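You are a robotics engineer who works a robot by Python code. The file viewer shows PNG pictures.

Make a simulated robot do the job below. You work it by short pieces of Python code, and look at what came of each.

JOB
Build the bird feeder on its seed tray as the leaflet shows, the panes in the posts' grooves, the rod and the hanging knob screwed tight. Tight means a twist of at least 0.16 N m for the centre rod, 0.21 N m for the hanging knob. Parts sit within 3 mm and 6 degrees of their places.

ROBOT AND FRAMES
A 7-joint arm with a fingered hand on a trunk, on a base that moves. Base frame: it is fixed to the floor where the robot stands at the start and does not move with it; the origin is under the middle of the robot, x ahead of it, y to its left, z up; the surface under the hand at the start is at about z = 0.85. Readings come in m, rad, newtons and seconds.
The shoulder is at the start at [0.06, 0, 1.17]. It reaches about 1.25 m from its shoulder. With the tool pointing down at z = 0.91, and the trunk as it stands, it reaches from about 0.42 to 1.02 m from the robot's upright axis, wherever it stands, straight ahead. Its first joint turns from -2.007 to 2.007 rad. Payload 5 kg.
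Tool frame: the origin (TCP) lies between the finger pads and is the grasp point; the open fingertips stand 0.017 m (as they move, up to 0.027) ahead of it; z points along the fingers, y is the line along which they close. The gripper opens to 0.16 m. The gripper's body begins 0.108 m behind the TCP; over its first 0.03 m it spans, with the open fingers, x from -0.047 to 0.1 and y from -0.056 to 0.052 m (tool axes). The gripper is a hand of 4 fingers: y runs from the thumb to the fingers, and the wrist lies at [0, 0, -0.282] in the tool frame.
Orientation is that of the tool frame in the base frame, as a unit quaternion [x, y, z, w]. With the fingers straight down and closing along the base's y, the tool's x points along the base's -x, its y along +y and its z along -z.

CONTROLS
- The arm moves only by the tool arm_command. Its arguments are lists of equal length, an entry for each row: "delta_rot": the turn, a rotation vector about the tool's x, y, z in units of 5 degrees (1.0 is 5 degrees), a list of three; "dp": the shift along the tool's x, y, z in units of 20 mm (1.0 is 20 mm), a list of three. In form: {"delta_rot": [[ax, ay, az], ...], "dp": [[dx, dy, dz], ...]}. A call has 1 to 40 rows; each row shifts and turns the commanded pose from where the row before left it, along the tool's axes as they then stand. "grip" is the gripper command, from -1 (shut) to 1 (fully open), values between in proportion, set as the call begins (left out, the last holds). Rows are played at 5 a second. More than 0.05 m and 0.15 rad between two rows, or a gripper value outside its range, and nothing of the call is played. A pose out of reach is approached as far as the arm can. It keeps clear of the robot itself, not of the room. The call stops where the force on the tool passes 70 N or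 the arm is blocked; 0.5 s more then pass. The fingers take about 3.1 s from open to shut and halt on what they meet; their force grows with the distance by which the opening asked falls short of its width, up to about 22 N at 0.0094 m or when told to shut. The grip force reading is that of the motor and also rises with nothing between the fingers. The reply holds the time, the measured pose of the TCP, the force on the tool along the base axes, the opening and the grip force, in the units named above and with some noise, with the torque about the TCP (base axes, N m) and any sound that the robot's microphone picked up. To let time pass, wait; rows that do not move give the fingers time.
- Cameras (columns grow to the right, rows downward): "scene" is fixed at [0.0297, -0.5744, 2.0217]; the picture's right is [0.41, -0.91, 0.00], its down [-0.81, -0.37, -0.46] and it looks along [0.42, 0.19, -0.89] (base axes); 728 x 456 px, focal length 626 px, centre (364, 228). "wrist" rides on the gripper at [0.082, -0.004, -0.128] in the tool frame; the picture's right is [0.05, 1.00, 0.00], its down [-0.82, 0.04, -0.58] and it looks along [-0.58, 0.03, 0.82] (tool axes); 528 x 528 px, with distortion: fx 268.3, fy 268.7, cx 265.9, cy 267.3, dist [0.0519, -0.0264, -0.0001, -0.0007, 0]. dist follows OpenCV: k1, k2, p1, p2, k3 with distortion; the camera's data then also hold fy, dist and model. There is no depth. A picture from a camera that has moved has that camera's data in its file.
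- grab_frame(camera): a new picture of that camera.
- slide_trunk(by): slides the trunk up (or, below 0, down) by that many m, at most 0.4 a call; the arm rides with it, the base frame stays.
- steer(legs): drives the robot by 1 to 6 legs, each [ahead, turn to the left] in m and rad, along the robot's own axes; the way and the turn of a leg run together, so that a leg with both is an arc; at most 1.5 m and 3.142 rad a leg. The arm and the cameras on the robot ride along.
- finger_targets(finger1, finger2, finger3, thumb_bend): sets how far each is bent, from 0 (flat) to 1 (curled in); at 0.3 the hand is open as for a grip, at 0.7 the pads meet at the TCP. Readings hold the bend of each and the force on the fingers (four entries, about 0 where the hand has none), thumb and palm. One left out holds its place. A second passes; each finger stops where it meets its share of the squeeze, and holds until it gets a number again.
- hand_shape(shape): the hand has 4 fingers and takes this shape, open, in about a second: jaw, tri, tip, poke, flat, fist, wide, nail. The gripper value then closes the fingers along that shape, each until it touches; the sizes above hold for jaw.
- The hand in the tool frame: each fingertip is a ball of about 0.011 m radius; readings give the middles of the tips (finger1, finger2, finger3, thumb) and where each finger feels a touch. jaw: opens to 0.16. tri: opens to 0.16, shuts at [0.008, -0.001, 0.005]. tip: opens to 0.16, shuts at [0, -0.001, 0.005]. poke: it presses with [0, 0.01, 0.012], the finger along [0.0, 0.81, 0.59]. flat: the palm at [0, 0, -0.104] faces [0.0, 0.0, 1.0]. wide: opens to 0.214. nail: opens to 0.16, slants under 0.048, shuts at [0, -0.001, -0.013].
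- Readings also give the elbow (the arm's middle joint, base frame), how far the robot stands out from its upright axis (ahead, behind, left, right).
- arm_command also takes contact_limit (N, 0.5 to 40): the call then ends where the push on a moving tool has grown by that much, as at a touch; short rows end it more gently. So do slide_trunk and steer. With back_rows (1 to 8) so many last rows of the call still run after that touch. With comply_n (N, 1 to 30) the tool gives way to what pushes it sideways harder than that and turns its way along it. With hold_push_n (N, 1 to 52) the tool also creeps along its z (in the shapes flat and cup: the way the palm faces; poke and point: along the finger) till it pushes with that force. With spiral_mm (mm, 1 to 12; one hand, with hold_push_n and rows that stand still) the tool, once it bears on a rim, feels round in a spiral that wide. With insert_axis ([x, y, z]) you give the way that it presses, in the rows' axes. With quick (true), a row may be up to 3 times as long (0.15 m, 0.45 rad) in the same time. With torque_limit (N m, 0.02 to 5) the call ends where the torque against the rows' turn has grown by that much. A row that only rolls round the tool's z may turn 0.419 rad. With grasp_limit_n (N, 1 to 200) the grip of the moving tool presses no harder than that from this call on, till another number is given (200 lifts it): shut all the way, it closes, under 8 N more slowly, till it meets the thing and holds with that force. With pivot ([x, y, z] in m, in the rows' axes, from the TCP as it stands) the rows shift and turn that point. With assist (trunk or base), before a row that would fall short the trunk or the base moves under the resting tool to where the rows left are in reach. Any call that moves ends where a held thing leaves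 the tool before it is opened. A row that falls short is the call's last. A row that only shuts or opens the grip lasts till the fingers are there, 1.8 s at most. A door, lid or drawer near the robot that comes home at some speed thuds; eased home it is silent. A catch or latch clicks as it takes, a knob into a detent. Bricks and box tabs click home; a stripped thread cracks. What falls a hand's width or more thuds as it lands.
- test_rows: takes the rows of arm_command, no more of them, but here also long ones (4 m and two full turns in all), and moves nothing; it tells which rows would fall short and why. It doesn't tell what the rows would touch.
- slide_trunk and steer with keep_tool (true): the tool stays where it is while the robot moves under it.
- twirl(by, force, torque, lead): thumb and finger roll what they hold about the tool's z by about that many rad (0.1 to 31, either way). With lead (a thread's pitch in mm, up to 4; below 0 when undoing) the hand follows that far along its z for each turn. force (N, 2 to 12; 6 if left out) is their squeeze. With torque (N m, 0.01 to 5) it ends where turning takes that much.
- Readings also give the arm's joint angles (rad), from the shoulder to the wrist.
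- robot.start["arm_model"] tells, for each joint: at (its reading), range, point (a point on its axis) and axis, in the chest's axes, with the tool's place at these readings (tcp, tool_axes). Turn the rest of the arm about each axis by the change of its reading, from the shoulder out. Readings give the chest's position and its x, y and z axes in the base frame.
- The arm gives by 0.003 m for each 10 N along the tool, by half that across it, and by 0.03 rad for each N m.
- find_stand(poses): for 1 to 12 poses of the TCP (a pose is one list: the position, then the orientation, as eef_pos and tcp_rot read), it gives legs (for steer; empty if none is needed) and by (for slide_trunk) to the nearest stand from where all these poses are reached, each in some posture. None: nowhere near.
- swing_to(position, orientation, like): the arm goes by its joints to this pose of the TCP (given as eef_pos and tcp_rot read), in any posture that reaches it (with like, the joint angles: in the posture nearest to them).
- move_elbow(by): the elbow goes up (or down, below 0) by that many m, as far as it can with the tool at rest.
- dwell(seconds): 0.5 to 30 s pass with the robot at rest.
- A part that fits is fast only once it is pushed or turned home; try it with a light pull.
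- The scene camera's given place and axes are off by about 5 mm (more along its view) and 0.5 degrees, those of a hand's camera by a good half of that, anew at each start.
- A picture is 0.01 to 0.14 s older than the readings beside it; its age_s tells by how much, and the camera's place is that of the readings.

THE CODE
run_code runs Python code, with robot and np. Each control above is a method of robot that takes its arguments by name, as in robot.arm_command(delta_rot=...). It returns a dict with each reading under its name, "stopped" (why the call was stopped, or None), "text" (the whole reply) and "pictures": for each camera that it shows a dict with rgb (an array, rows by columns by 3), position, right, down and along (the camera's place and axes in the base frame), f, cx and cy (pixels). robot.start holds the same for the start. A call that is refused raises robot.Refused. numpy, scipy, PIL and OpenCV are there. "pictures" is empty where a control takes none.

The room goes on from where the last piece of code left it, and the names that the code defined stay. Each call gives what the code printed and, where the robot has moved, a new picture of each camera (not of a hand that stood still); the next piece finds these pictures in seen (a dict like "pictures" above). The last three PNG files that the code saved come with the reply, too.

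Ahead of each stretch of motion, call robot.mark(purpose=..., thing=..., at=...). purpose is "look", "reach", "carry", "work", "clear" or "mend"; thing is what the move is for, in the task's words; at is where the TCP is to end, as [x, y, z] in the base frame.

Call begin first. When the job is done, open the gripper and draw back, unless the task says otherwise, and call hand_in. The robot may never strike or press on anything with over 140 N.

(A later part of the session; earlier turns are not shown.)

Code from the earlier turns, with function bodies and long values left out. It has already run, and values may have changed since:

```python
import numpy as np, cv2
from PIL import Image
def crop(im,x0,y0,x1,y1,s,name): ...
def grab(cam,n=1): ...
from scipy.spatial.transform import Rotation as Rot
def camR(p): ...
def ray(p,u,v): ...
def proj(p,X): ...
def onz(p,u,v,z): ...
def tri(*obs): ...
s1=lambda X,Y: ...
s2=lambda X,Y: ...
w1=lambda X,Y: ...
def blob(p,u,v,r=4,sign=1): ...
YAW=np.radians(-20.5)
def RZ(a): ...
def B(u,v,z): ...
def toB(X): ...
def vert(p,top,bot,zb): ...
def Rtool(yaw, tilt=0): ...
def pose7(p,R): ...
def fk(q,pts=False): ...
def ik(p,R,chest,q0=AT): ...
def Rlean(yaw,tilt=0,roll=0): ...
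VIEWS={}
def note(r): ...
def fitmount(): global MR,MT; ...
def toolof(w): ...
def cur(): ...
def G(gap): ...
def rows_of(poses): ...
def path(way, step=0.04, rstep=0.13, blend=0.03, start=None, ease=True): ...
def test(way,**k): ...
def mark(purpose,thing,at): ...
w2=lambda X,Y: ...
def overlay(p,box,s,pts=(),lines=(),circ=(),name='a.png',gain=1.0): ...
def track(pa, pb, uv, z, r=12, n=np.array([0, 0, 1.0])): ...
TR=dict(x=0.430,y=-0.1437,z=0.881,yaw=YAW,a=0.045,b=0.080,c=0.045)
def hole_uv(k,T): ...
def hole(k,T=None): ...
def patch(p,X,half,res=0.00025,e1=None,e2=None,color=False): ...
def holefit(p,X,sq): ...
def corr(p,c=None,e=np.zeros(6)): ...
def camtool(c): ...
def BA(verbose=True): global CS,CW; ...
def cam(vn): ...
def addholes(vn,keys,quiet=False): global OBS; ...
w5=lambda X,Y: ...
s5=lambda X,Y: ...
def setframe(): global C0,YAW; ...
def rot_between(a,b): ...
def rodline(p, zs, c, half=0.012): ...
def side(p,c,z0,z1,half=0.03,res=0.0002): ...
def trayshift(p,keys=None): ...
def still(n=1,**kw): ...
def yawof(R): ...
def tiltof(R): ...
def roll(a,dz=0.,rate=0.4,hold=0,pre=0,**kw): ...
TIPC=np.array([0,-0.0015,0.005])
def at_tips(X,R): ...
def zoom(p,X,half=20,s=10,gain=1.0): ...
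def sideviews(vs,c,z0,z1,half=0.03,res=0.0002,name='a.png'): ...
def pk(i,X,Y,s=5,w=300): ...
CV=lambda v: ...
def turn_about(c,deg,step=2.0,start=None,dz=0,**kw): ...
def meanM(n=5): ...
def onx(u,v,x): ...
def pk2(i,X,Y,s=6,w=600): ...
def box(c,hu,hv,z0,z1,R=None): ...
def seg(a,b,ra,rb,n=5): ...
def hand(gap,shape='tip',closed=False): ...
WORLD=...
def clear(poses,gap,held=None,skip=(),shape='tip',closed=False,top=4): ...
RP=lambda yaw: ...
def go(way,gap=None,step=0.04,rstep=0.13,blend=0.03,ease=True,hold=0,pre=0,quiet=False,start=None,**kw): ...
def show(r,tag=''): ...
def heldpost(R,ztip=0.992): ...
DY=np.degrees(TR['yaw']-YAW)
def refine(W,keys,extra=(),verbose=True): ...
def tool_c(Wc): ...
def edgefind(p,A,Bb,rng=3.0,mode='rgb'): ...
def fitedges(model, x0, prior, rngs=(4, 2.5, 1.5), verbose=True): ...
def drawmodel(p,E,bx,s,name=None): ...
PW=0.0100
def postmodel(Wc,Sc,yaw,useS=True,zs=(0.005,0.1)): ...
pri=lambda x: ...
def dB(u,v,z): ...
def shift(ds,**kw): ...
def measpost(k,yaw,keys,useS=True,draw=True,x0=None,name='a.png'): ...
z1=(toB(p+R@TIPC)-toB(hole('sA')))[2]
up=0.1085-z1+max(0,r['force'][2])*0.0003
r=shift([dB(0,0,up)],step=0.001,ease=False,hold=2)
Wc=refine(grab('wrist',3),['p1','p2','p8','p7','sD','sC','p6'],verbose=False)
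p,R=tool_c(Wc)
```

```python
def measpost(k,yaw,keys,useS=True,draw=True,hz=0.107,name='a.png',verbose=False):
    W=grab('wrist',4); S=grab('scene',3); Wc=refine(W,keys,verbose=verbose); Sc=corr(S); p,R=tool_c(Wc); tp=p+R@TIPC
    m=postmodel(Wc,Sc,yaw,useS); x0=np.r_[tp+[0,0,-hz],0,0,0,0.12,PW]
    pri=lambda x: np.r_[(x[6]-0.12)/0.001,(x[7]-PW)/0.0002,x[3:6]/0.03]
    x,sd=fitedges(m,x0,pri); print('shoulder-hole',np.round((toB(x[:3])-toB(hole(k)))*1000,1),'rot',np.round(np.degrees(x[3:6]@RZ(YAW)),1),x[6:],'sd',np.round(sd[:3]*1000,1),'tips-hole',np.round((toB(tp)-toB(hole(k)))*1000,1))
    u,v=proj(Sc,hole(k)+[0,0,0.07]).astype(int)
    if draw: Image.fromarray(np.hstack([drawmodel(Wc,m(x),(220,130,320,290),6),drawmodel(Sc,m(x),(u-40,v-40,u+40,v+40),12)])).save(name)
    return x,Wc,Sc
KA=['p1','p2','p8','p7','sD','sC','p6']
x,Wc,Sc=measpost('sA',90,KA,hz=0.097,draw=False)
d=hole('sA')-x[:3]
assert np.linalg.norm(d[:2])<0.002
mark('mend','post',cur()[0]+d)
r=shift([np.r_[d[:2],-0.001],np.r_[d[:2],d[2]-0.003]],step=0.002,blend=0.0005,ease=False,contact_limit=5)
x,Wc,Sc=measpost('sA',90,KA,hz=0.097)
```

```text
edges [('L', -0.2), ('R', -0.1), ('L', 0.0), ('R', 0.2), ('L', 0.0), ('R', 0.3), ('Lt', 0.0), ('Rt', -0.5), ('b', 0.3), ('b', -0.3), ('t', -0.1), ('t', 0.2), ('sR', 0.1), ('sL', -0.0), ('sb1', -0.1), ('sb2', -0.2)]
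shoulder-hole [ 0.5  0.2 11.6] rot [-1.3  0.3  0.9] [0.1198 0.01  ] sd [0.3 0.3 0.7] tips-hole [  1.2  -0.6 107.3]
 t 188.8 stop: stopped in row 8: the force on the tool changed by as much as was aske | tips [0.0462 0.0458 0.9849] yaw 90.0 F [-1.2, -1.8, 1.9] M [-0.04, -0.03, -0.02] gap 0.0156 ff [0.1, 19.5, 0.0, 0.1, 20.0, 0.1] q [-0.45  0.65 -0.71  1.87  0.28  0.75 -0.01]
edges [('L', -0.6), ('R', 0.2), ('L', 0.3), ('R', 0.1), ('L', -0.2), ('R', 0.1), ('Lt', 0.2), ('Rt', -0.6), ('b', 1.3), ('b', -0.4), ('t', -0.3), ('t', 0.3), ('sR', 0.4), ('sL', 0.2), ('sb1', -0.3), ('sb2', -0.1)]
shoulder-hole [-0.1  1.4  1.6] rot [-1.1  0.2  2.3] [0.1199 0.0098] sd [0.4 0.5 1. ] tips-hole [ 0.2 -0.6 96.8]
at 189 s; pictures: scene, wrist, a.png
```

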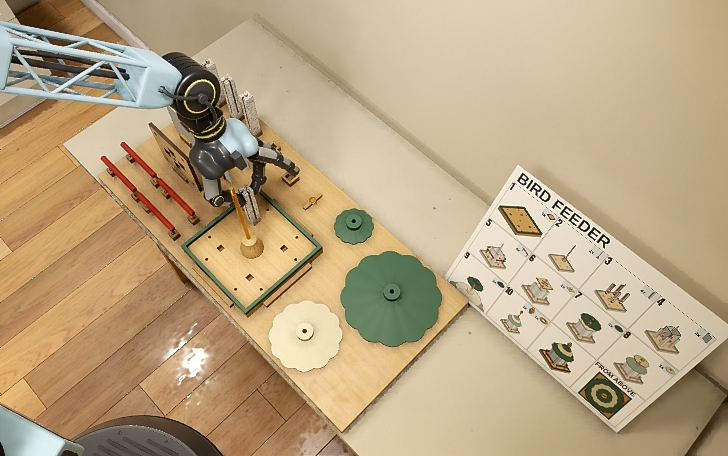

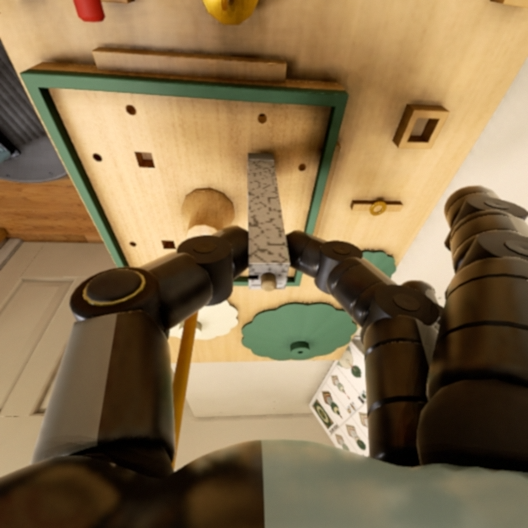

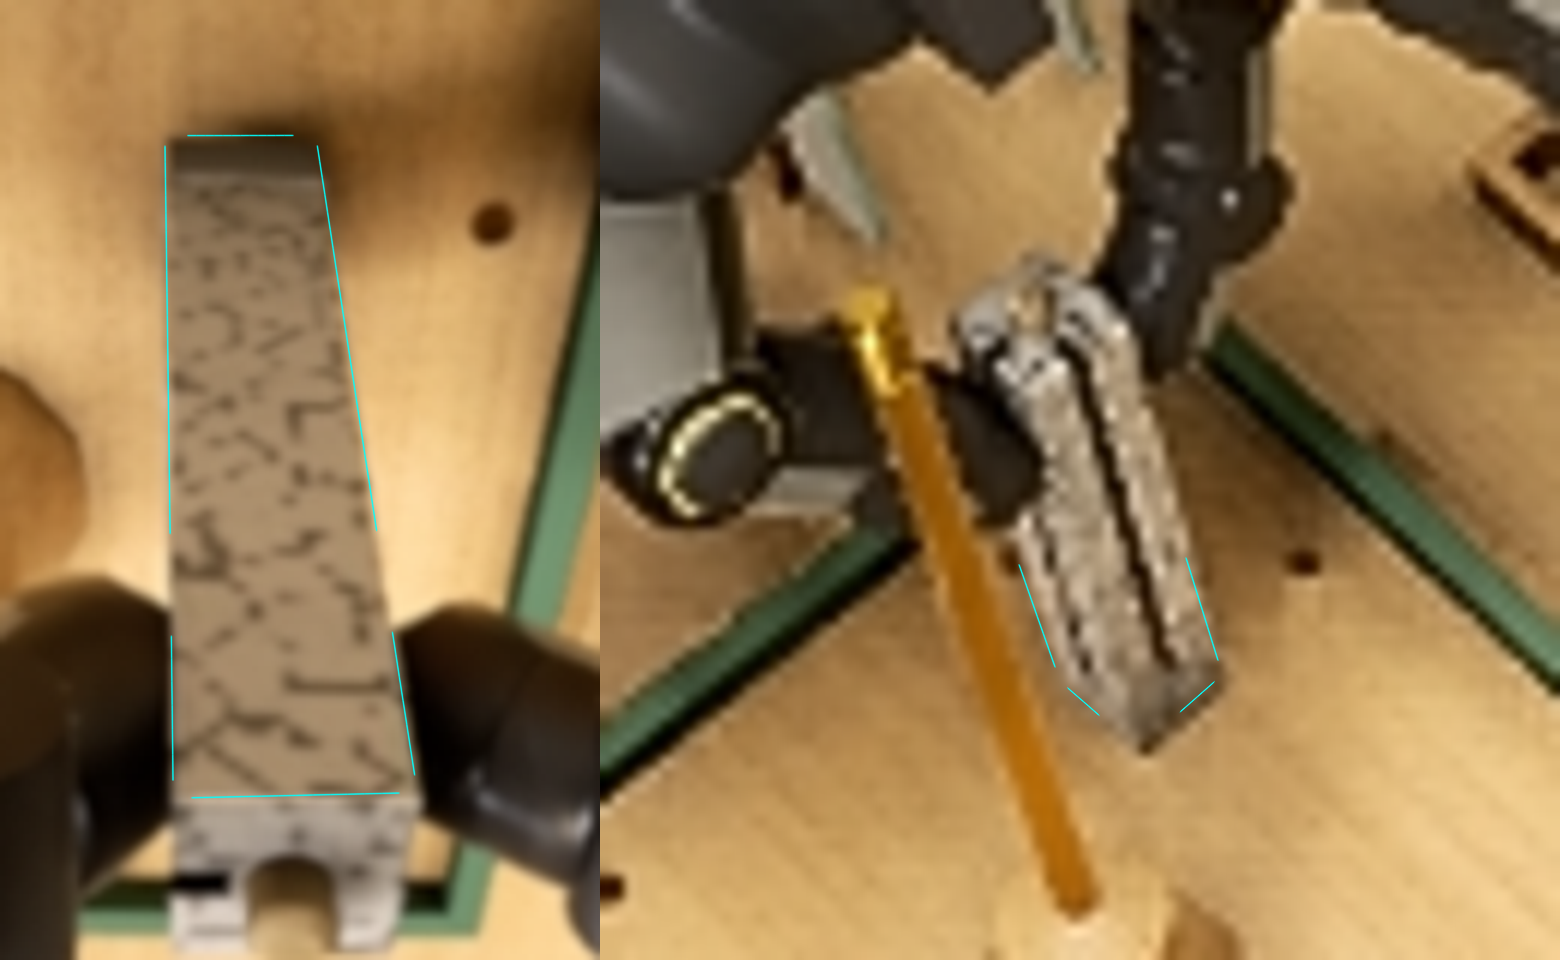

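```python
def setw(k,u,v,z1=None):
    w=list(WORLD[k]); w[0],w[1]=u,v
    if z1: w[5]=z1
    WORLD[k]=tuple(w)
def placed_post(k,h):
    u,v=toB(hole(h))[:2]; setw(k,u,v,1.009); setw(k+'pin',u,v,1.016)
placed_post('P4','sA')
p,R=cur(); t0=toB(p+R@TIPC)
way=[at_tips(B(t0[0],t0[1],1.05),RP(90)),at_tips(B(0.08,0.11,1.06),RP(90)),at_tips(B(0.1945,0.282,1.055),RP(90)),at_tips(B(0.1945,0.282,1.025),RP(90))]
clear(path(way,blend=0.02),0.036,skip=())
mark('clear','post',way[0][0]); r=still(1,grip=G(0.036))
mark('reach','post',way[-1][0]); r=go(way,blend=0.02,hold=2)
def meastop(k,yaw,name='a.png'):
    W=grab('wrist',3); Wc=corr(W); m=postmodel(Wc,None,yaw,False); c=B(*WORLD[k][:2],0.884)
    mm=lambda x:[e for e in m(x) if e[5] in('Lt','Rt','t')]
    x,sd=fitedges(mm,np.r_[c,0,0,0,0.12,PW],lambda x:np.r_[(x[:2]-c[:2])/0.004,(x[2]-0.884)/0.0003,x[3:6]/0.002,(x[6]-0.12)/0.0002,(x[7]-PW)/0.0002],rngs=(6,3,2))
    p,R=cur(); overlay(Wc,(190,130,350,300),6,lines=box(x[:3],0.01,0.01,0.884,1.004),pts=[p+R@TIPC],name=name); print('top',toB(x[:3])); return x[:3]
c=meastop('P2',90); VIEWS['w14']=grab('wrist',3); VIEWS['s14']=grab('scene',3)
```

```text
clearance: [('P4', 'thumb', 7, 1.25), ('P4', 'finger', 8, 1.25), ('P4pin', 'thumb', 14, 1.5), ('P4pin', 'finger', 16, 1.5)] rows 12
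 t 193.5 stop:  | tips [0.1951 0.2801 1.0258] yaw 89.9 F [0.1, -0.8, 0.4] M [0.0, -0.01, -0.01] gap 0.037 ff [0.1, 0.0, 0.0, 0.0, 0.0, 0.0] q [-0.43  0.98 -0.64  1.08  0.32  1.23  0.27]
    {'mean force': [0.17, 0.04, -0.12]}
edges [('Lt', 0.3), ('Rt', -0.3), ('t', -0.4), ('t', 0.3)]
top [0.1941 0.2838 0.884 ]
at 194 s; pictures: scene, wrist, a.png
```

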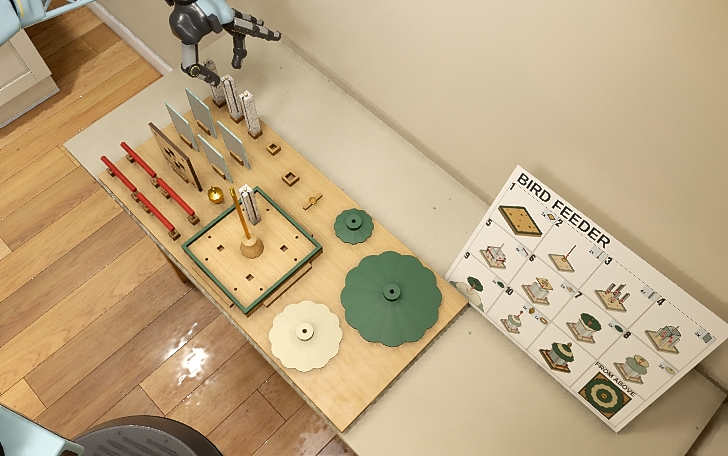

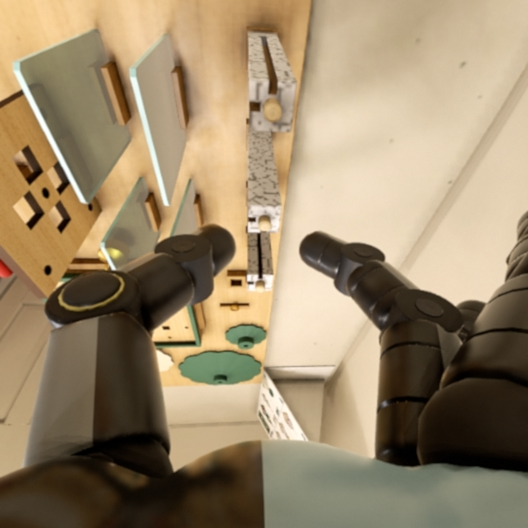

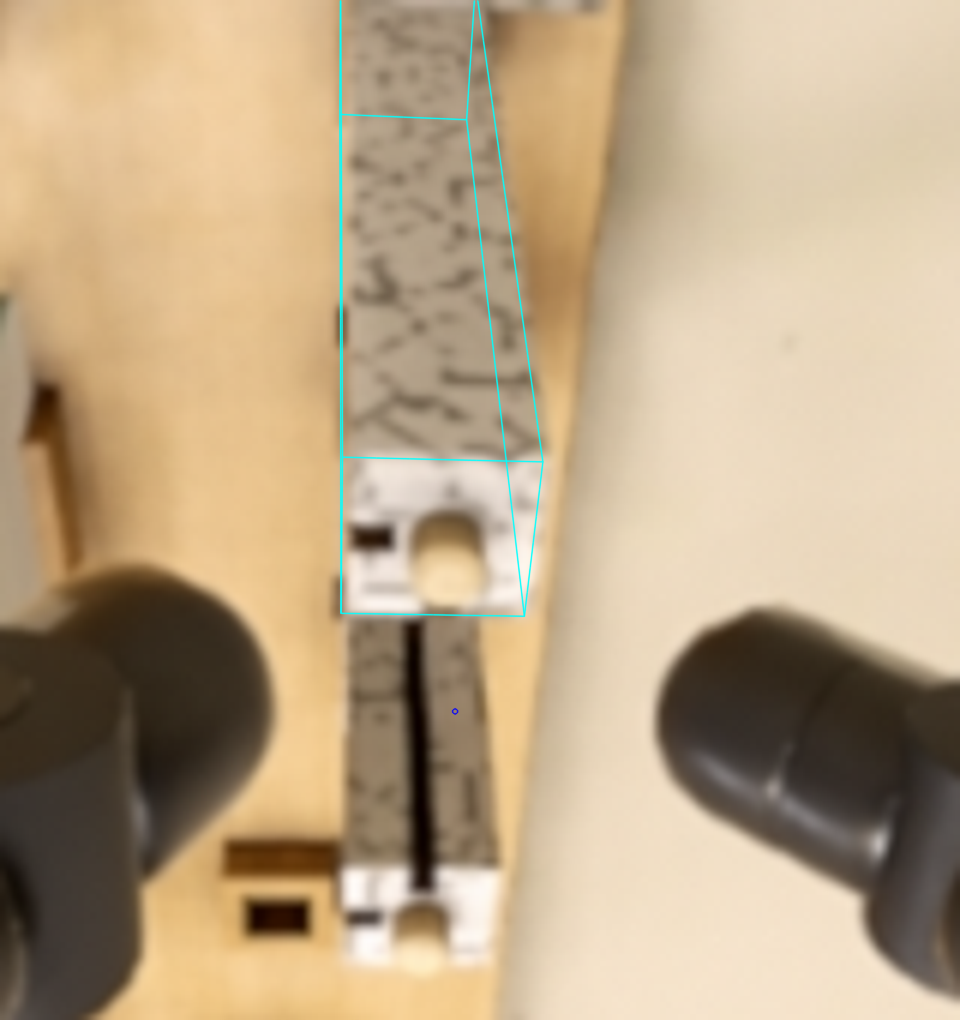

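```python
def grasp_post(k,c,yaw):
    tgt=at_tips(np.array([c[0],c[1],0.992])+dB(*(RZ(np.radians(yaw))@np.array([-0.0005,-0.0005,0]))),RP(yaw))
    mark('reach','post',tgt[0]); r=go([tgt],gap=0.032,step=0.015,quiet=True); r=still(1,grip=-1); show(r); print(r.get('touch'))
    return r
r=grasp_post('P2',c,90)
assert 0.014<r['finger_gap']<0.02
t0=toB(c)
way=[at_tips(B(t0[0],t0[1],1.12),RP(90)),at_tips(B(0.14,0.245,1.15),RP(110)),at_tips(B(-0.01,0.13,1.145),RP(165)),at_tips(hole('sD')+[0,0,0.18],RP(180+DY)),at_tips(hole('sD')+[0,0,0.124],RP(180+DY))]
clear(path(way,blend=0.025),0.017,held=heldpost(RP(90)),skip=('P2','P2pin',('board','held')),closed=True,top=6); print(test(way)['text'][:60])
```

```text
t 196.6 stop:  | tips [0.1936 0.2851 0.9925] yaw 89.9 F [1.1, 0.2, -0.4] M [0.01, -0.01, -0.01] gap 0.0151 ff [0.1, 20.9, 0.0, 0.1, 21.0, 0.0] q [-0.44  1.01 -0.64  1.1   0.34  1.19  0.27]
    {'mean force': [-0.15, 0.09, 0.19]}
[None, [-0.0006, 0.0096, 0.0058], None, [-0.0006, -0.0093, 0.0036]]
clearance: [('tray', 'held', 0, 20.0), ('rod', 'palm', 22, 20.0), ('cone', 'held', 29, 19.0), ('P3', 'held', 31, 5.5), ('G1', 'thumb', 31, 0.0), ('rod', 'thumb', 31, 17.0)] rows 20
every row is in reach
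fingertips at the last pose, as now be
at 197 s; pictures: scene, wrist
```

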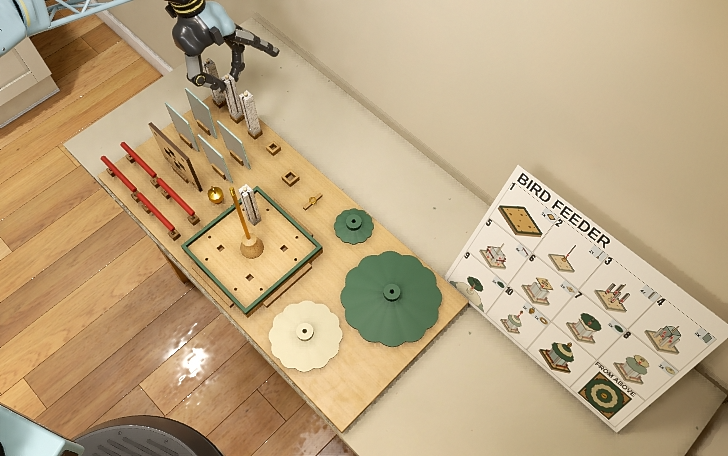

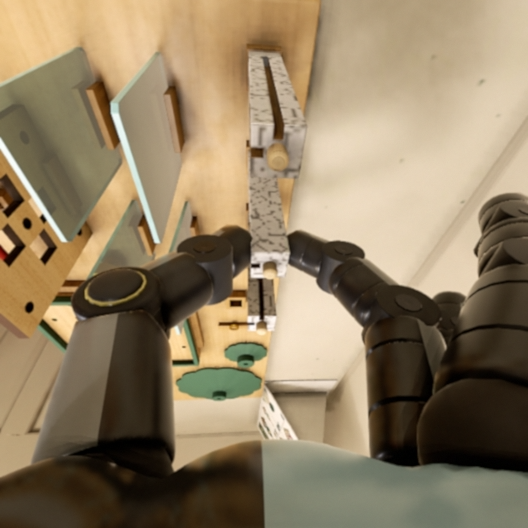

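```python
way[-1]=at_tips(hole('sD')+[0,0,0.126],RP(180+DY))
mark('carry','post',way[-1][0]); r=go(way,blend=0.025,hold=3)
KD=['p7','p8','p6','sC','sB','p5','p1','p4']
x,Wc,Sc=measpost('sD',180,KD,verbose=True)
```

```text
t 201.5 stop:  | tips [-0.0415  0.0449  1.0157] yaw 179.6 F [-0.1, 0.0, 0.2] M [0.04, -0.04, 0.03] gap 0.0151 ff [0.0, 20.7, 0.0, 0.0, 20.6, 0.0] q [-0.14  0.29 -0.36  2.23  0.32  0.44 -1.68]
    {'mean force': [0.16, 0.33, -0.59]}
refine [-0.4  0.2 -0.3  0.3  1.8 -0.9] {'p8': (0.0, -0.0), 'p6': (0.1, 0.1), 'sC': (0.1, -0.1), 'sB': (-0.0, -0.1), 'p5': (-0.1, 0.1), 'p4': (-0.1, 0.0)}
edges [('L', -0.2), ('R', -0.1), ('L', 0.7), ('R', -0.1), ('L', 0.9), ('R', -0.1), ('Lt', -0.4), ('Rt', 0.0), ('b', -0.1), ('b', 0.1), ('t', 0.1), ('t', -0.1), ('sR', -0.6), ('sL', 0.4), ('sb1', 0.1), ('sb2', 0.2)]
shoulder-hole [ 2.1  0.1 21.1] rot [-0.   0.1 -1.5] [0.1203 0.0101] sd [0.6 0.3 1.2] tips-hole [  2.5  -0.7 126.6]
at 202 s; pictures: scene, wrist, a.png
```

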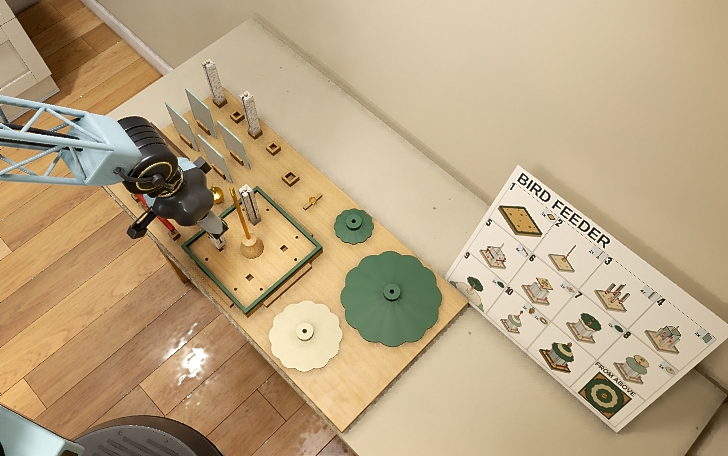

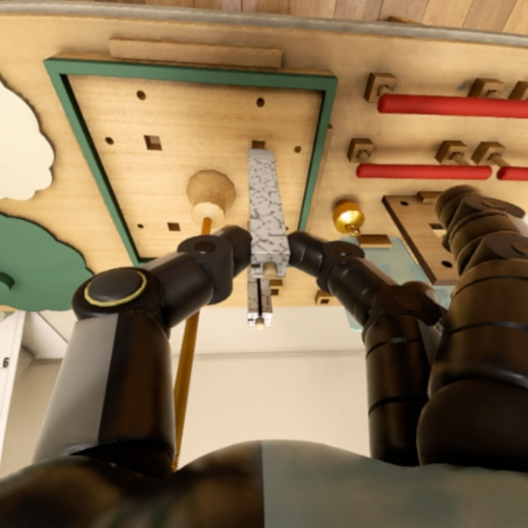

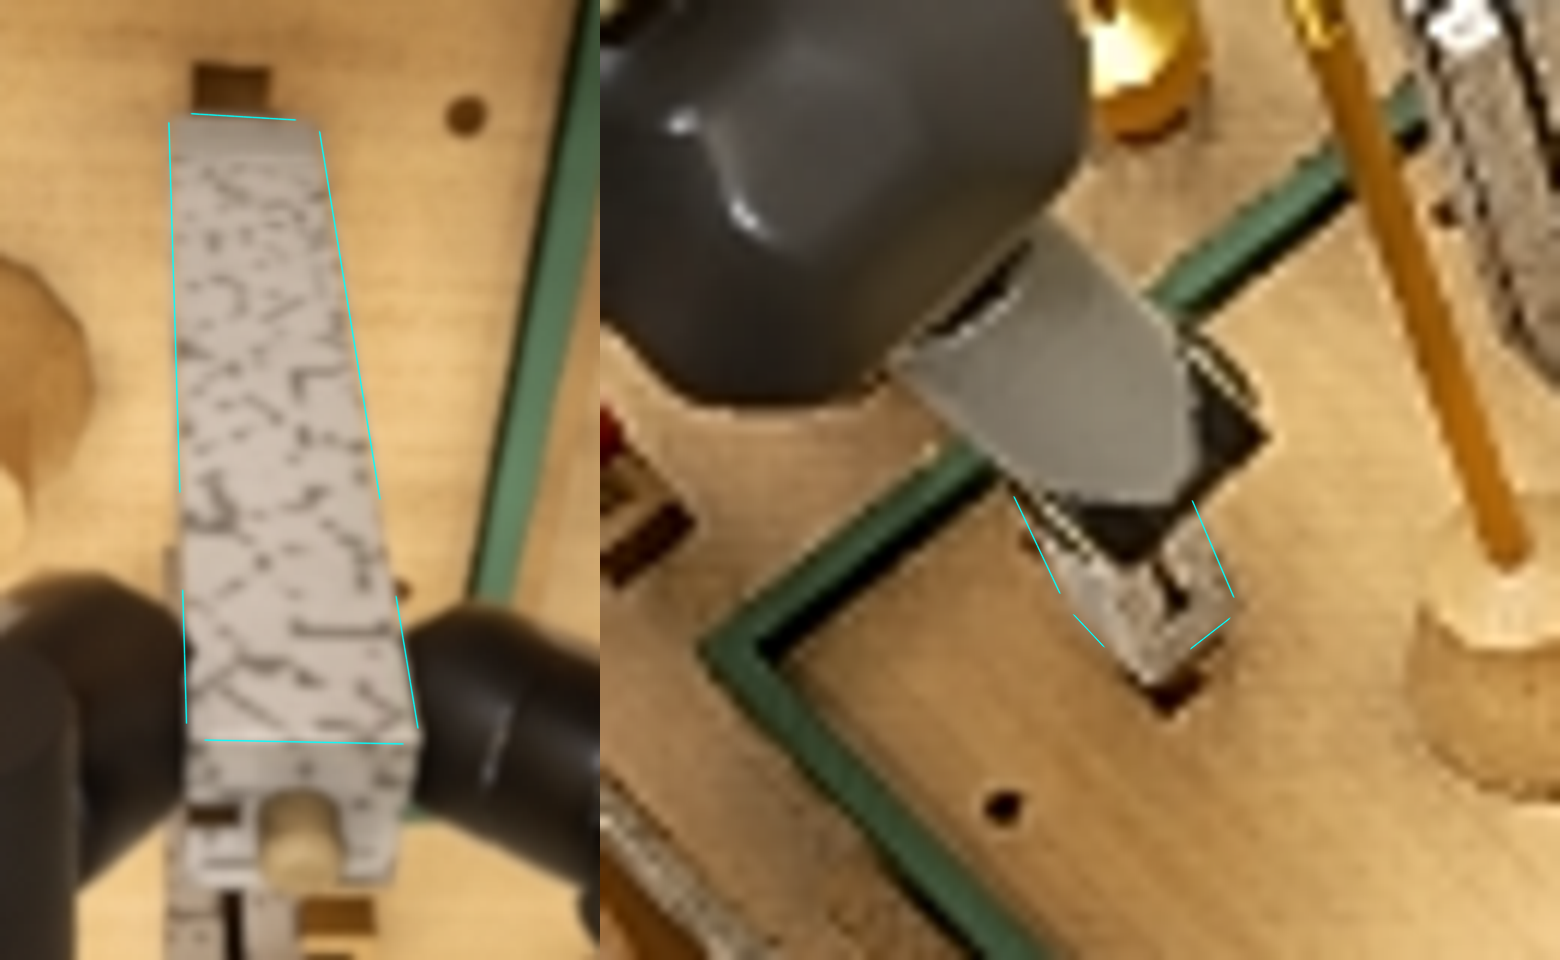

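```python
def insert(d,depth,lim=5,step=0.002,first=0.004):
    p,R=cur(); a=np.r_[d[:2],-first]
    poses=[(p,R)]+[(p+a*t,R) for t in (0.5,0.85,1.0)]+[(p+a+[0,0,-z],R) for z in np.r_[0.001,np.arange(0.001+step,depth-first+step,step)]]
    r=note(robot.arm_command(**rows_of(poses[:41]),contact_limit=lim)); show(r); return r
r=insert(dB(-0.0024,-0.0001,0),0.024)
Wc=refine(grab('wrist',3),KD,verbose=False); p,R=tool_c(Wc); print(toB(p+R@TIPC)-toB(hole('sD')))
```

```text
t 204.7 stop: stopped in row 13: the force on the tool changed by as much as was ask | tips [-0.046   0.0447  0.9944] yaw 179.6 F [-0.3, -0.8, 1.8] M [-0.01, 0.0, 0.0] gap 0.0154 ff [0.0, 22.1, 0.1, 0.0, 22.3, 0.1] q [-0.11  0.32 -0.33  2.25  0.35  0.39 -1.71]
[-0.0006 -0.0001  0.1067]
at 205 s; pictures: scene, wrist
```

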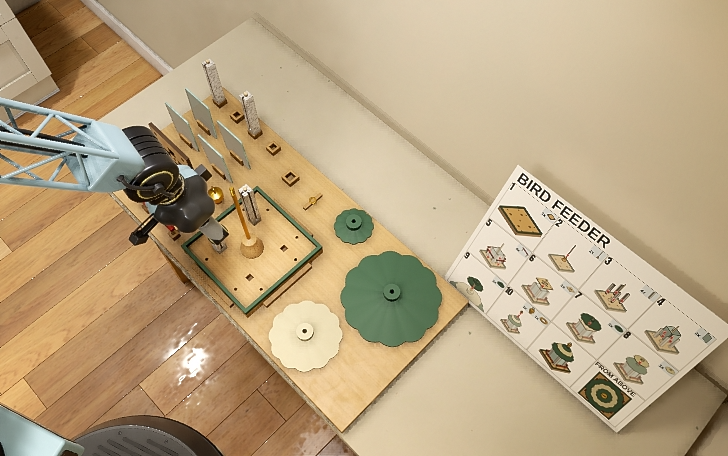

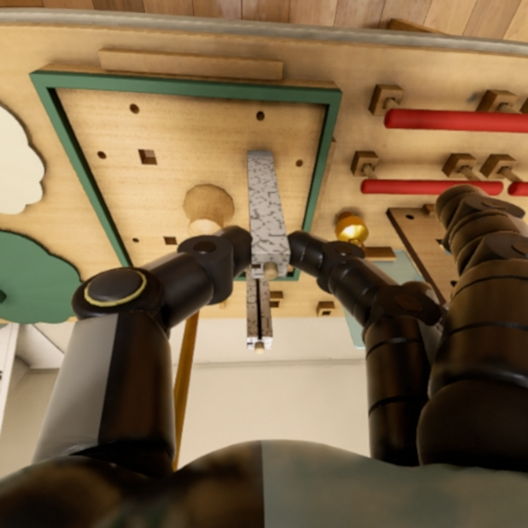

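```python
VIEWS['w15']=grab('wrist',3)
placed_post('P2','sD'); setw('P3',0.1945,0.221)
p,R=cur(); t0=toB(p+R@TIPC)
way=[at_tips(B(t0[0],t0[1],1.05),RP(180)),at_tips(B(-0.02,0.13,1.075),RP(150)),at_tips(B(0.1945,0.221,1.06),RP(8)),at_tips(B(0.1945,0.221,1.025),RP(0))]
clear(path(way,rstep=0.145,blend=0.02),0.036,skip=(),top=6); print(test(way)['text'][:200])
mark('clear','post',way[0][0]); r=still(1,grip=G(0.036))
mark('reach','post',way[-1][0]); r=go(way,rstep=0.145,blend=0.02,hold=2)
c=meastop('P3',0); VIEWS['w16']=grab('wrist',3); VIEWS['s16']=grab('scene',3)
```

```text
clearance: [('P2', 'finger', 7, 0.0), ('P2', 'thumb', 8, 0.0), ('P2pin', 'finger', 14, 0.0), ('P2pin', 'thumb', 15, 1.25), ('P3', 'thumb', 16, 26.0), ('P3', 'finger', 17, 26.0)] rows 26
every row is in reach
fingertips at the last pose, as now bent (base frame): [[0.689, -0.107, 1.025], [0.686, -0.024, 1.025], [0.633, -0.087, 1.038], [0.699, 0.011, 1.025]]
 t 212.5 stop:  | tips [0.1942 0.2215 1.022 ] yaw 0.2 F [-0.3, -0.3, 0.2] M [0.03, -0.01, 0.0] gap 0.0375 ff [0.0, 0.1, 0.0, 0.0, 0.0, 0.1] q [-0.35  1.13 -0.92  0.94  0.75  1.59  1.55]
    {'mean force': [0.05, -0.25, -0.12]}
edges [('Lt', 0.3), ('Rt', -0.3), ('t', -0.2), ('t', 0.2)]
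top [0.1948 0.2232 0.884 ]
at 213 s; pictures: scene, wrist, a.png
```

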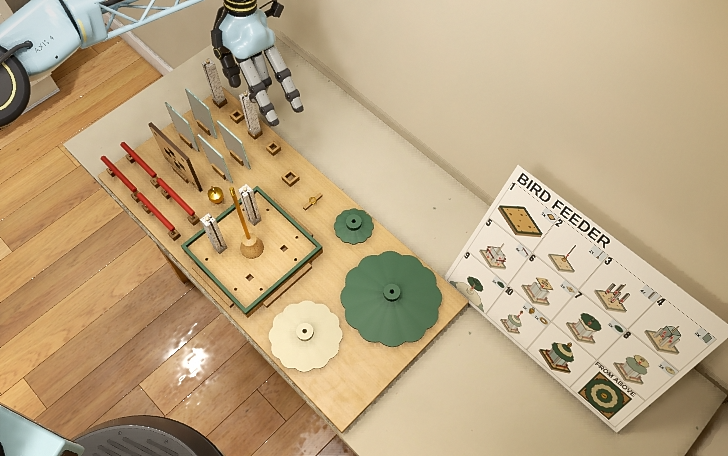

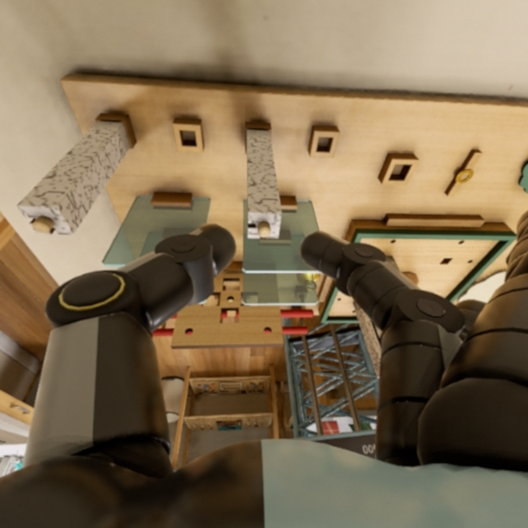

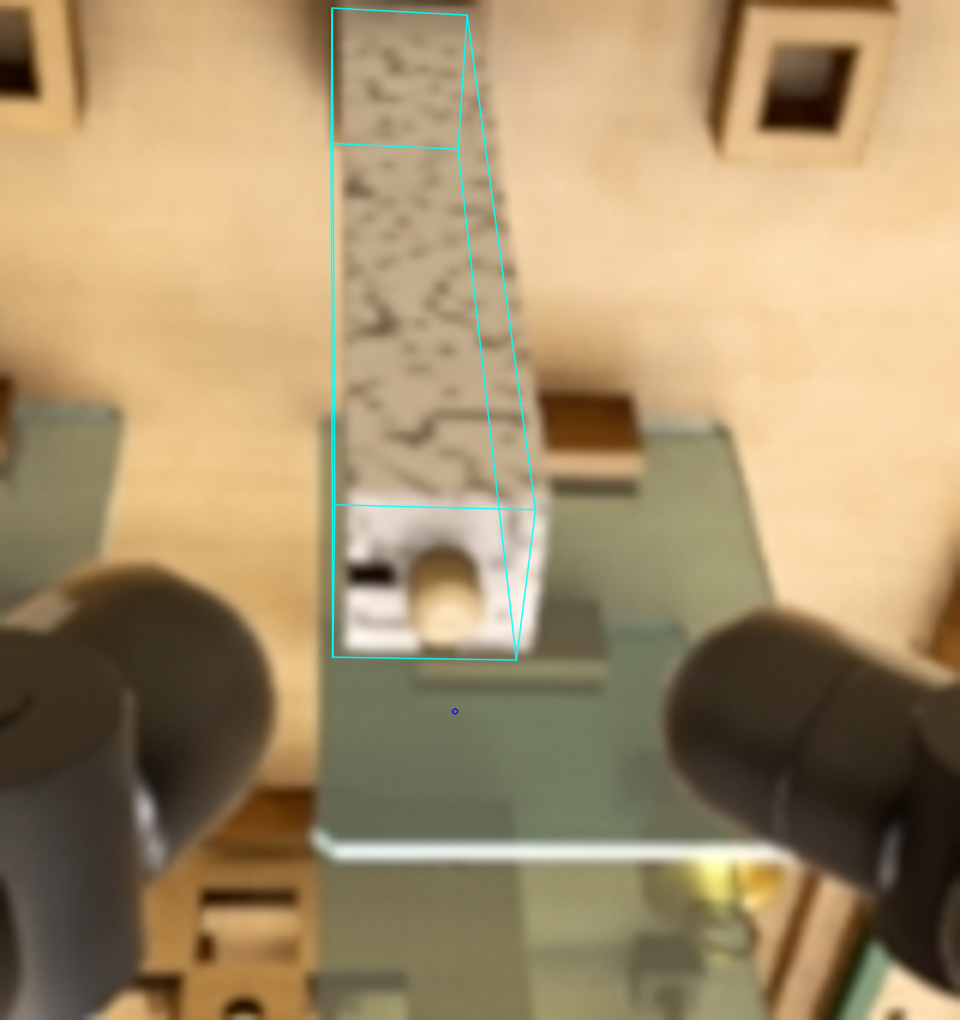

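```python
def meastop(k,yaw,name='a.png'):
    W=grab('wrist',3); Wc=corr(W); m=postmodel(Wc,None,yaw,False); c=B(*WORLD[k][:2],0.884)
    mm=lambda x:[e for e in m(np.r_[x,0.884,0,0,0,0.12,PW]) if e[5] in('Lt','Rt','t')]
    x,sd=fitedges(mm,c[:2],lambda x:(x-c[:2])/0.01,rngs=(6,3,2)); x=np.r_[x,0.884]
    p,R=cur(); overlay(Wc,(190,130,350,300),5,lines=box(x,0.01,0.01,0.884,1.004),pts=[p+R@TIPC],name=name); print('top',toB(x)); return x
c=meastop('P3',0,'b.png')
assert np.linalg.norm(toB(c)[:2]-[0.195,0.222])<0.002
r=grasp_post('P3',c,0); assert 0.014<r['finger_gap']<0.02
t0=toB(c)
way=[at_tips(B(t0[0],t0[1],1.045),RP(0)),at_tips(B(0.17,0.06,1.06),RP(0)),at_tips(B(0.12,-0.035,1.06),RP(0)),at_tips(hole('sB')+[0,0,0.16],RP(DY)),at_tips(hole('sB')+[0,0,0.126],RP(DY))]
clear(path(way,0.035,blend=0.02),0.017,held=heldpost(RP(0)),skip=('P3','P3pin',('board','held')),closed=True,top=6)
```

```text
edges [('Lt', 0.9), ('Rt', -1.2), ('t', -0.3), ('t', 0.2)]
top [0.1962 0.2242 0.884 ]
Traceback (most recent call last):
  File "code57", line 8, in <module>
    assert np.linalg.norm(toB(c)[:2]-[0.195,0.222])<0.002
           ^^^^^^^^^^^^^^^^^^^^^^^^^^^^^^^^^^^^^^^^^^^^^^
AssertionError
at 213 s; pictures: b.png
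```

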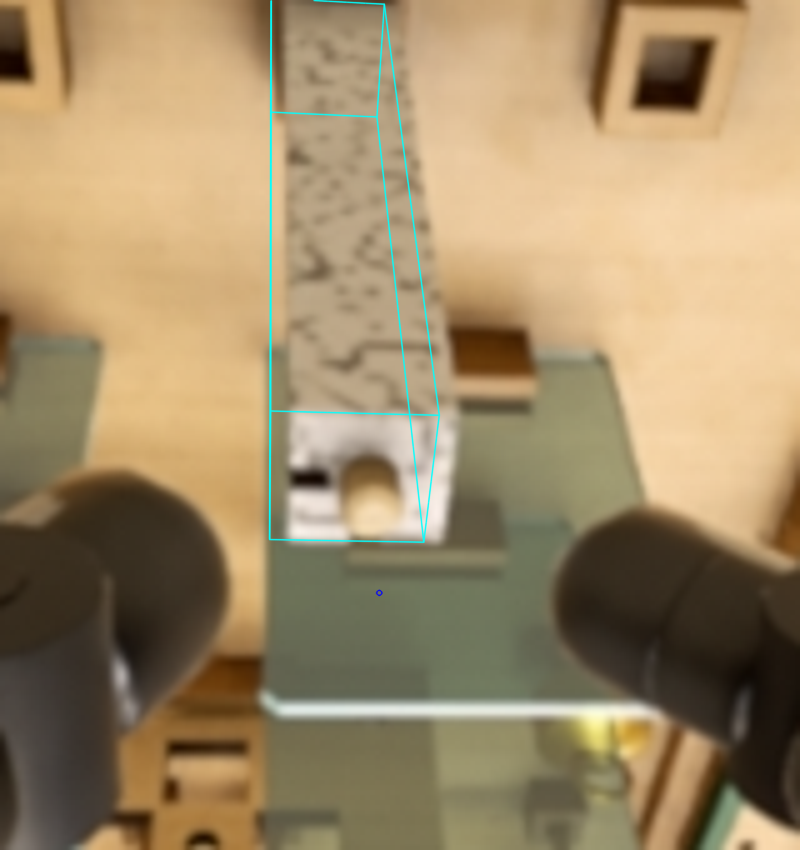

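```python
Wc=corr(grab('wrist',2)); cs=np.array([onz(Wc,190+a/5,130+b/5,1.004) for a,b in [(290,408),(458,410),(445,542),(287,541)]]); c=cs.mean(0); print(toB(cs),toB(c))
r=grasp_post('P3',c,0); assert 0.014<r['finger_gap']<0.02
t0=toB(c)
way=[at_tips(B(t0[0],t0[1],1.045),RP(0)),at_tips(B(0.17,0.06,1.06),RP(0)),at_tips(B(0.12,-0.035,1.06),RP(0)),at_tips(hole('sB')+[0,0,0.16],RP(DY)),at_tips(hole('sB')+[0,0,0.126],RP(DY))]
clear(path(way,0.035,blend=0.02),0.017,held=heldpost(RP(0)),skip=('P3','P3pin',('board','held')),closed=True,top=6)
mark('carry','post',way[-1][0]); r=go(way,step=0.035,blend=0.02,hold=3)
KB=['p3','p4','p2','p5','sC','p6','p1']
x,Wc,Sc=measpost('sB',0,KB,verbose=True)
```

```text
[[0.2067 0.2319 1.004 ]
 [0.207  0.212  1.004 ]
 [0.1863 0.2114 1.004 ]
 [0.186  0.2319 1.004 ]] [0.1965 0.2218 1.004 ]
 t 215.7 stop:  | tips [0.1954 0.2197 0.9938] yaw -0.3 F [-0.8, 0.1, 0.2] M [0.01, 0.02, 0.01] gap 0.017 ff [0.0, 18.9, 0.0, 0.0, 19.0, 0.0] q [-0.35  1.14 -0.9   0.97  0.76  1.54  1.55]
    {'mean force': [-0.09, 0.14, 0.1]}
[None, [-0.0001, 0.0088, 0.0045], None, [-0.0001, -0.0105, 0.0037]]
clearance: [('tray', 'held', 2, 15.0), ('rod', 'palm', 23, 15.0), ('cone', 'held', 29, 15.0), ('rod', 'thumb', 33, 14.0), ('rim1', 'held', 34, 11.75), ('P4', 'thumb', 36, 15.0)] rows 15
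 t 219.5 stop:  | tips [ 0.0444 -0.0439  1.0144] yaw -0.4 F [-0.3, 0.2, -0.1] M [0.02, -0.01, 0.04] gap 0.0171 ff [0.1, 18.9, 0.0, 0.0, 19.1, 0.1] q [-0.38  0.85 -1.03  1.71  0.64  1.23  1.07]
    {'mean force': [0.13, 0.06, -0.39]}
refine [-1.3 -0.3  0.6 -0.1  3.6 -0.3] {'p4': (0.0, 0.0), 'p2': (0.2, 0.0), 'p1': (-0.2, 0.0)}
edges [('L', -0.3), ('R', -0.1), ('L', 0.3), ('R', 0.1), ('L', 0.4), ('R', 0.2), ('Lt', -0.5), ('Rt', -0.3), ('b', -0.4), ('b', 0.2), ('t', 0.8), ('t', -1.4), ('sR', 0.3), ('sL', 0.1), ('sb1', 0.5), ('sb2', -0.1)]
shoulder-hole [-1.2  0.1 19.4] rot [0.6 0.2 5.3] [0.1202 0.0101] sd [0.3 0.5 0.8] tips-hole [ -2.1   0.4 126.9]
at 220 s; pictures: scene, wrist, a.png
```

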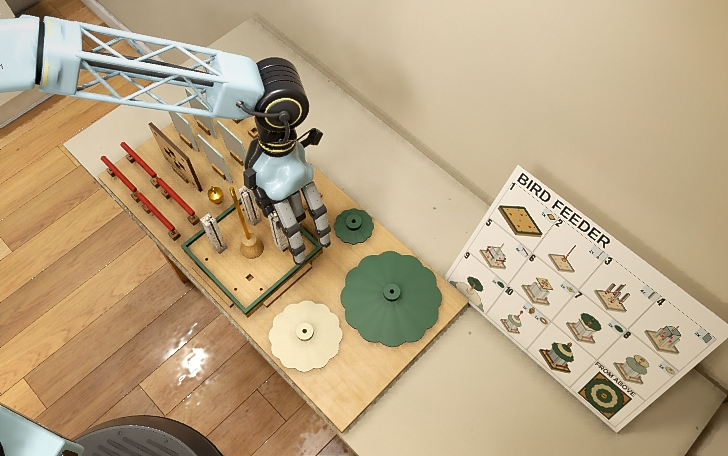

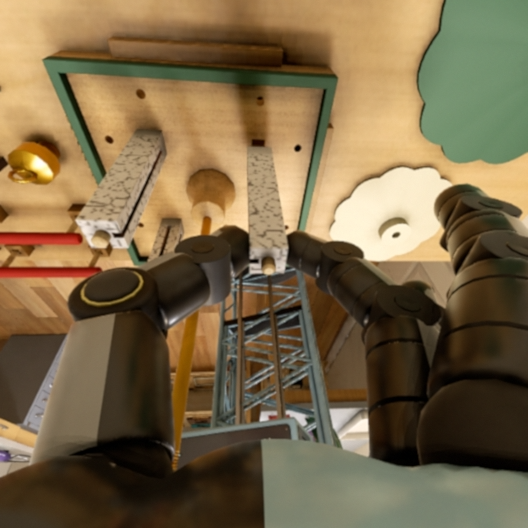

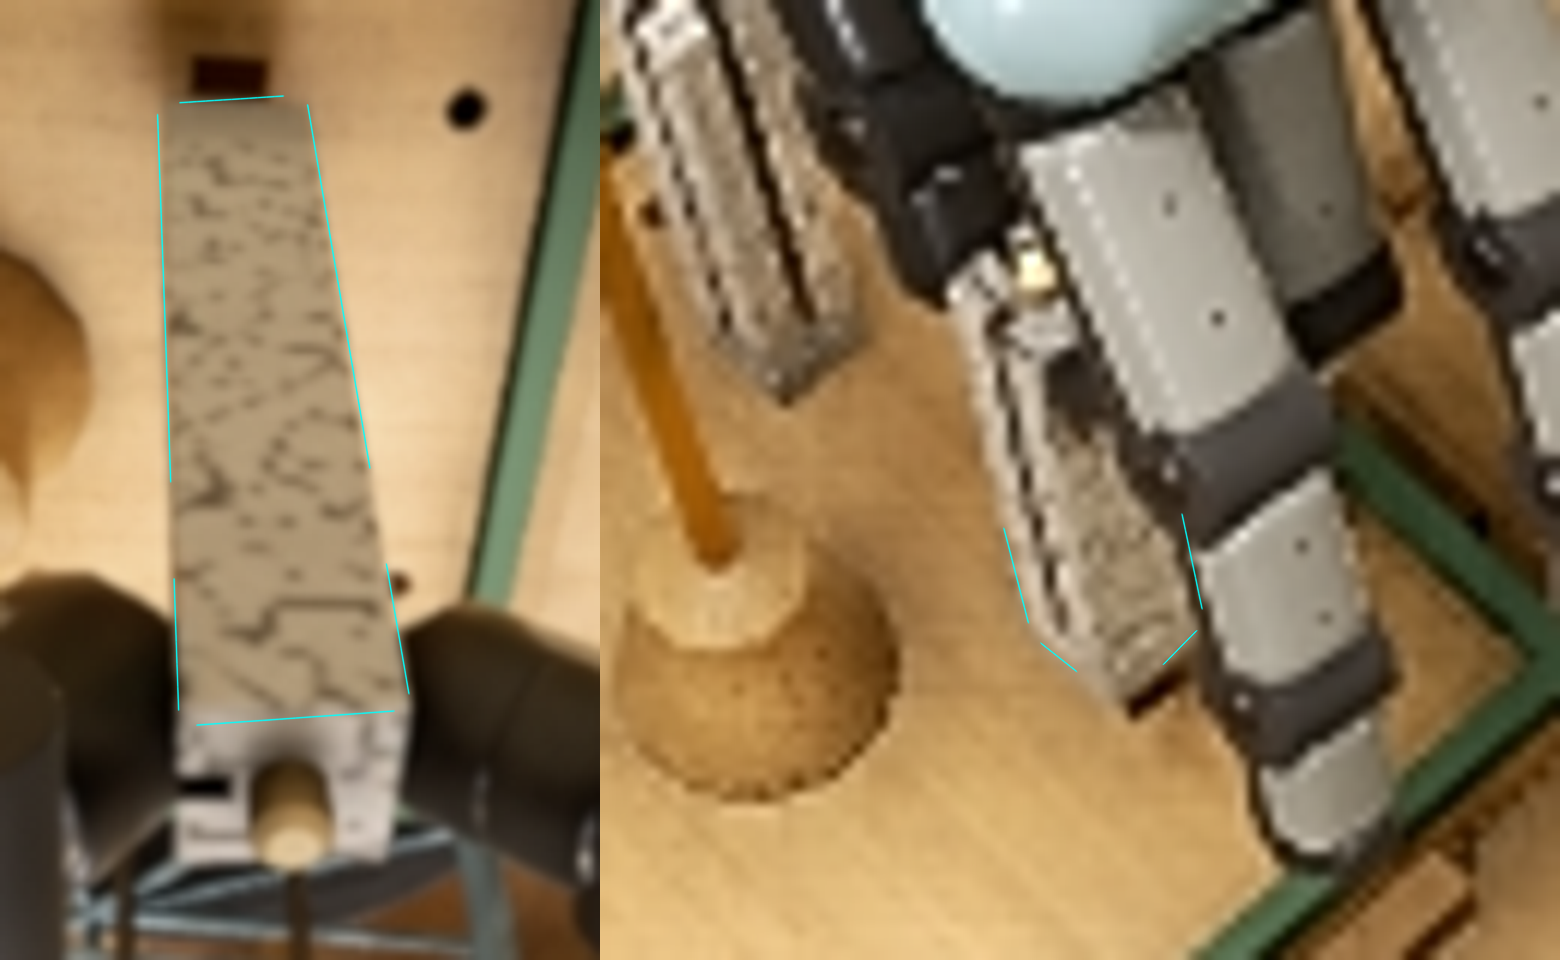

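```python
def rect(p,X,half,res,yaw=0,gain=2.0,marks=()):
    Rr=RZ(TR['yaw']+np.radians(yaw)); I,_,_=patch(p,X,half,res,Rr[:,0],-Rr[:,1],color=True)
    I=np.clip((I-I.mean((0,1)))*gain+140,0,255).astype(np.uint8); n=I.shape[0]//2; m=I.shape[1]//2
    for hu,hv in marks: cv2.rectangle(I,(int(m-hu/res),int(n-hv/res)),(int(m+hu/res),int(n+hv/res)),(0,255,255),1)
    return I
top=x[:3]+Rot.from_rotvec(x[3:6]).apply([0,0,0.12])
Image.fromarray(np.hstack([rect(Wc,top,0.018,0.00006,gain=2,marks=[(.01,.01)]),rect(Wc,x[:3],0.018,0.00006,gain=3,marks=[(.01,.01)]),rect(Sc,x[:3],0.018,0.00006,gain=2,marks=[(.01,.01)])])).save('a.png')
```

```text
at 220 s; pictures: a.png
```

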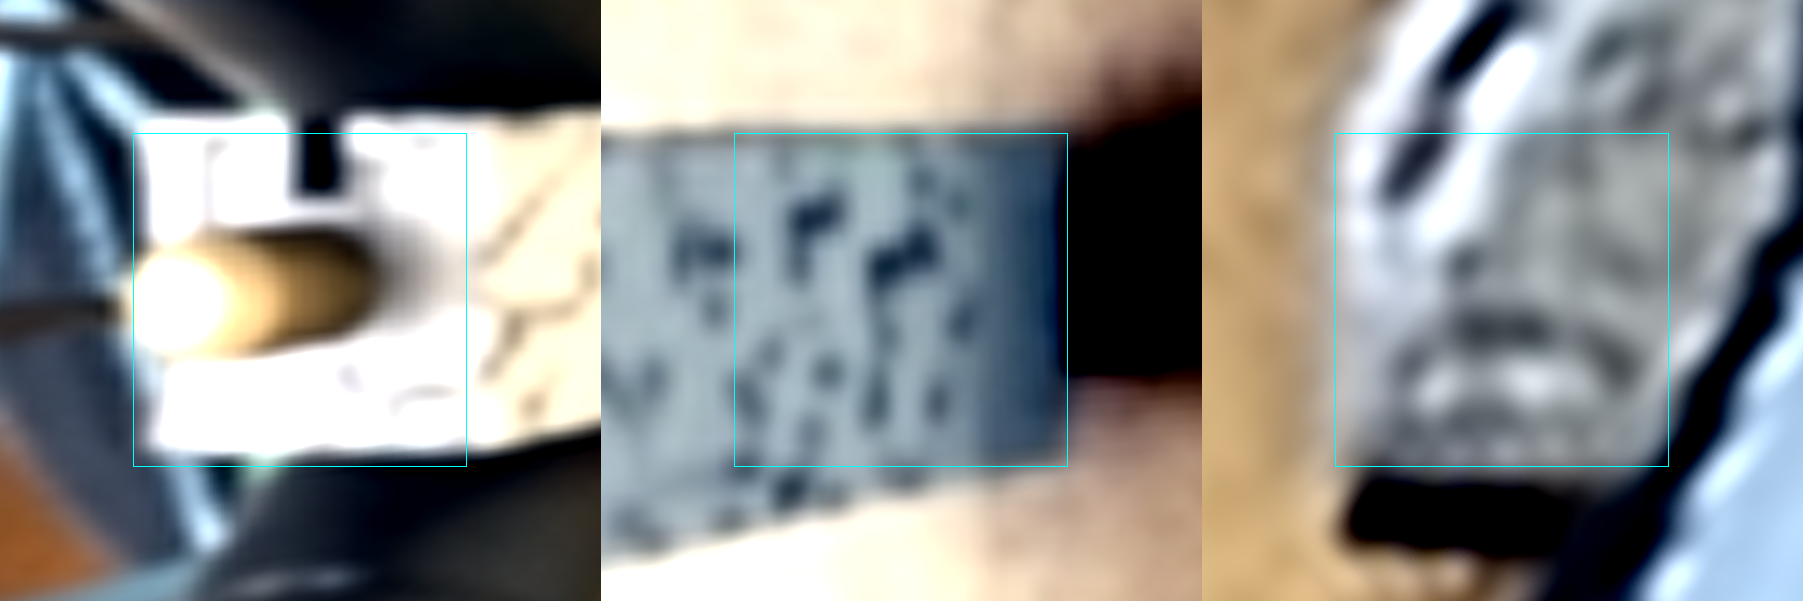

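```python
def insert(d,depth,lim=5,step=0.002,first=0.004,rot=(0,0,0),about=None):
    p,R=cur(); a=np.r_[d[:2],-first]; c=p+R@TIPC if about is None else about; rv=RZ(YAW)@np.radians(rot)
    def at(t,z=0):
        Q=Rot.from_rotvec(rv*t).as_matrix(); return (c+Q@(p-c)+a*t+[0,0,-z],Q@R)
    poses=[(p,R)]+[at(t) for t in (0.5,0.85,1.0)]+[at(1,z) for z in np.r_[0.001,np.arange(0.001+step,depth-first+step,step)]]
    r=note(robot.arm_command(**rows_of(poses[:41]),contact_limit=lim)); show(r); return r
r=insert(dB(0.0016,-0.0002,0),0.024,rot=(0,0,-1.3))
Wc=refine(grab('wrist',3),KB,verbose=False); p,R=tool_c(Wc); print(toB(p+R@TIPC)-toB(hole('sB')))
```

```text
t 222.7 stop: stopped in row 14: the force on the tool changed by as much as was ask | tips [ 0.0471 -0.0448  0.9953] yaw -1.3 F [0.4, 1.0, 3.1] M [-0.04, 0.04, -0.01] gap 0.0179 ff [0.1, 21.2, 0.0, 0.0, 21.6, 0.0] q [-0.36  0.87 -1.01  1.71  0.66  1.21  1.07]
[ 0.0007 -0.0002  0.1083]
at 223 s; pictures: scene, wrist
```

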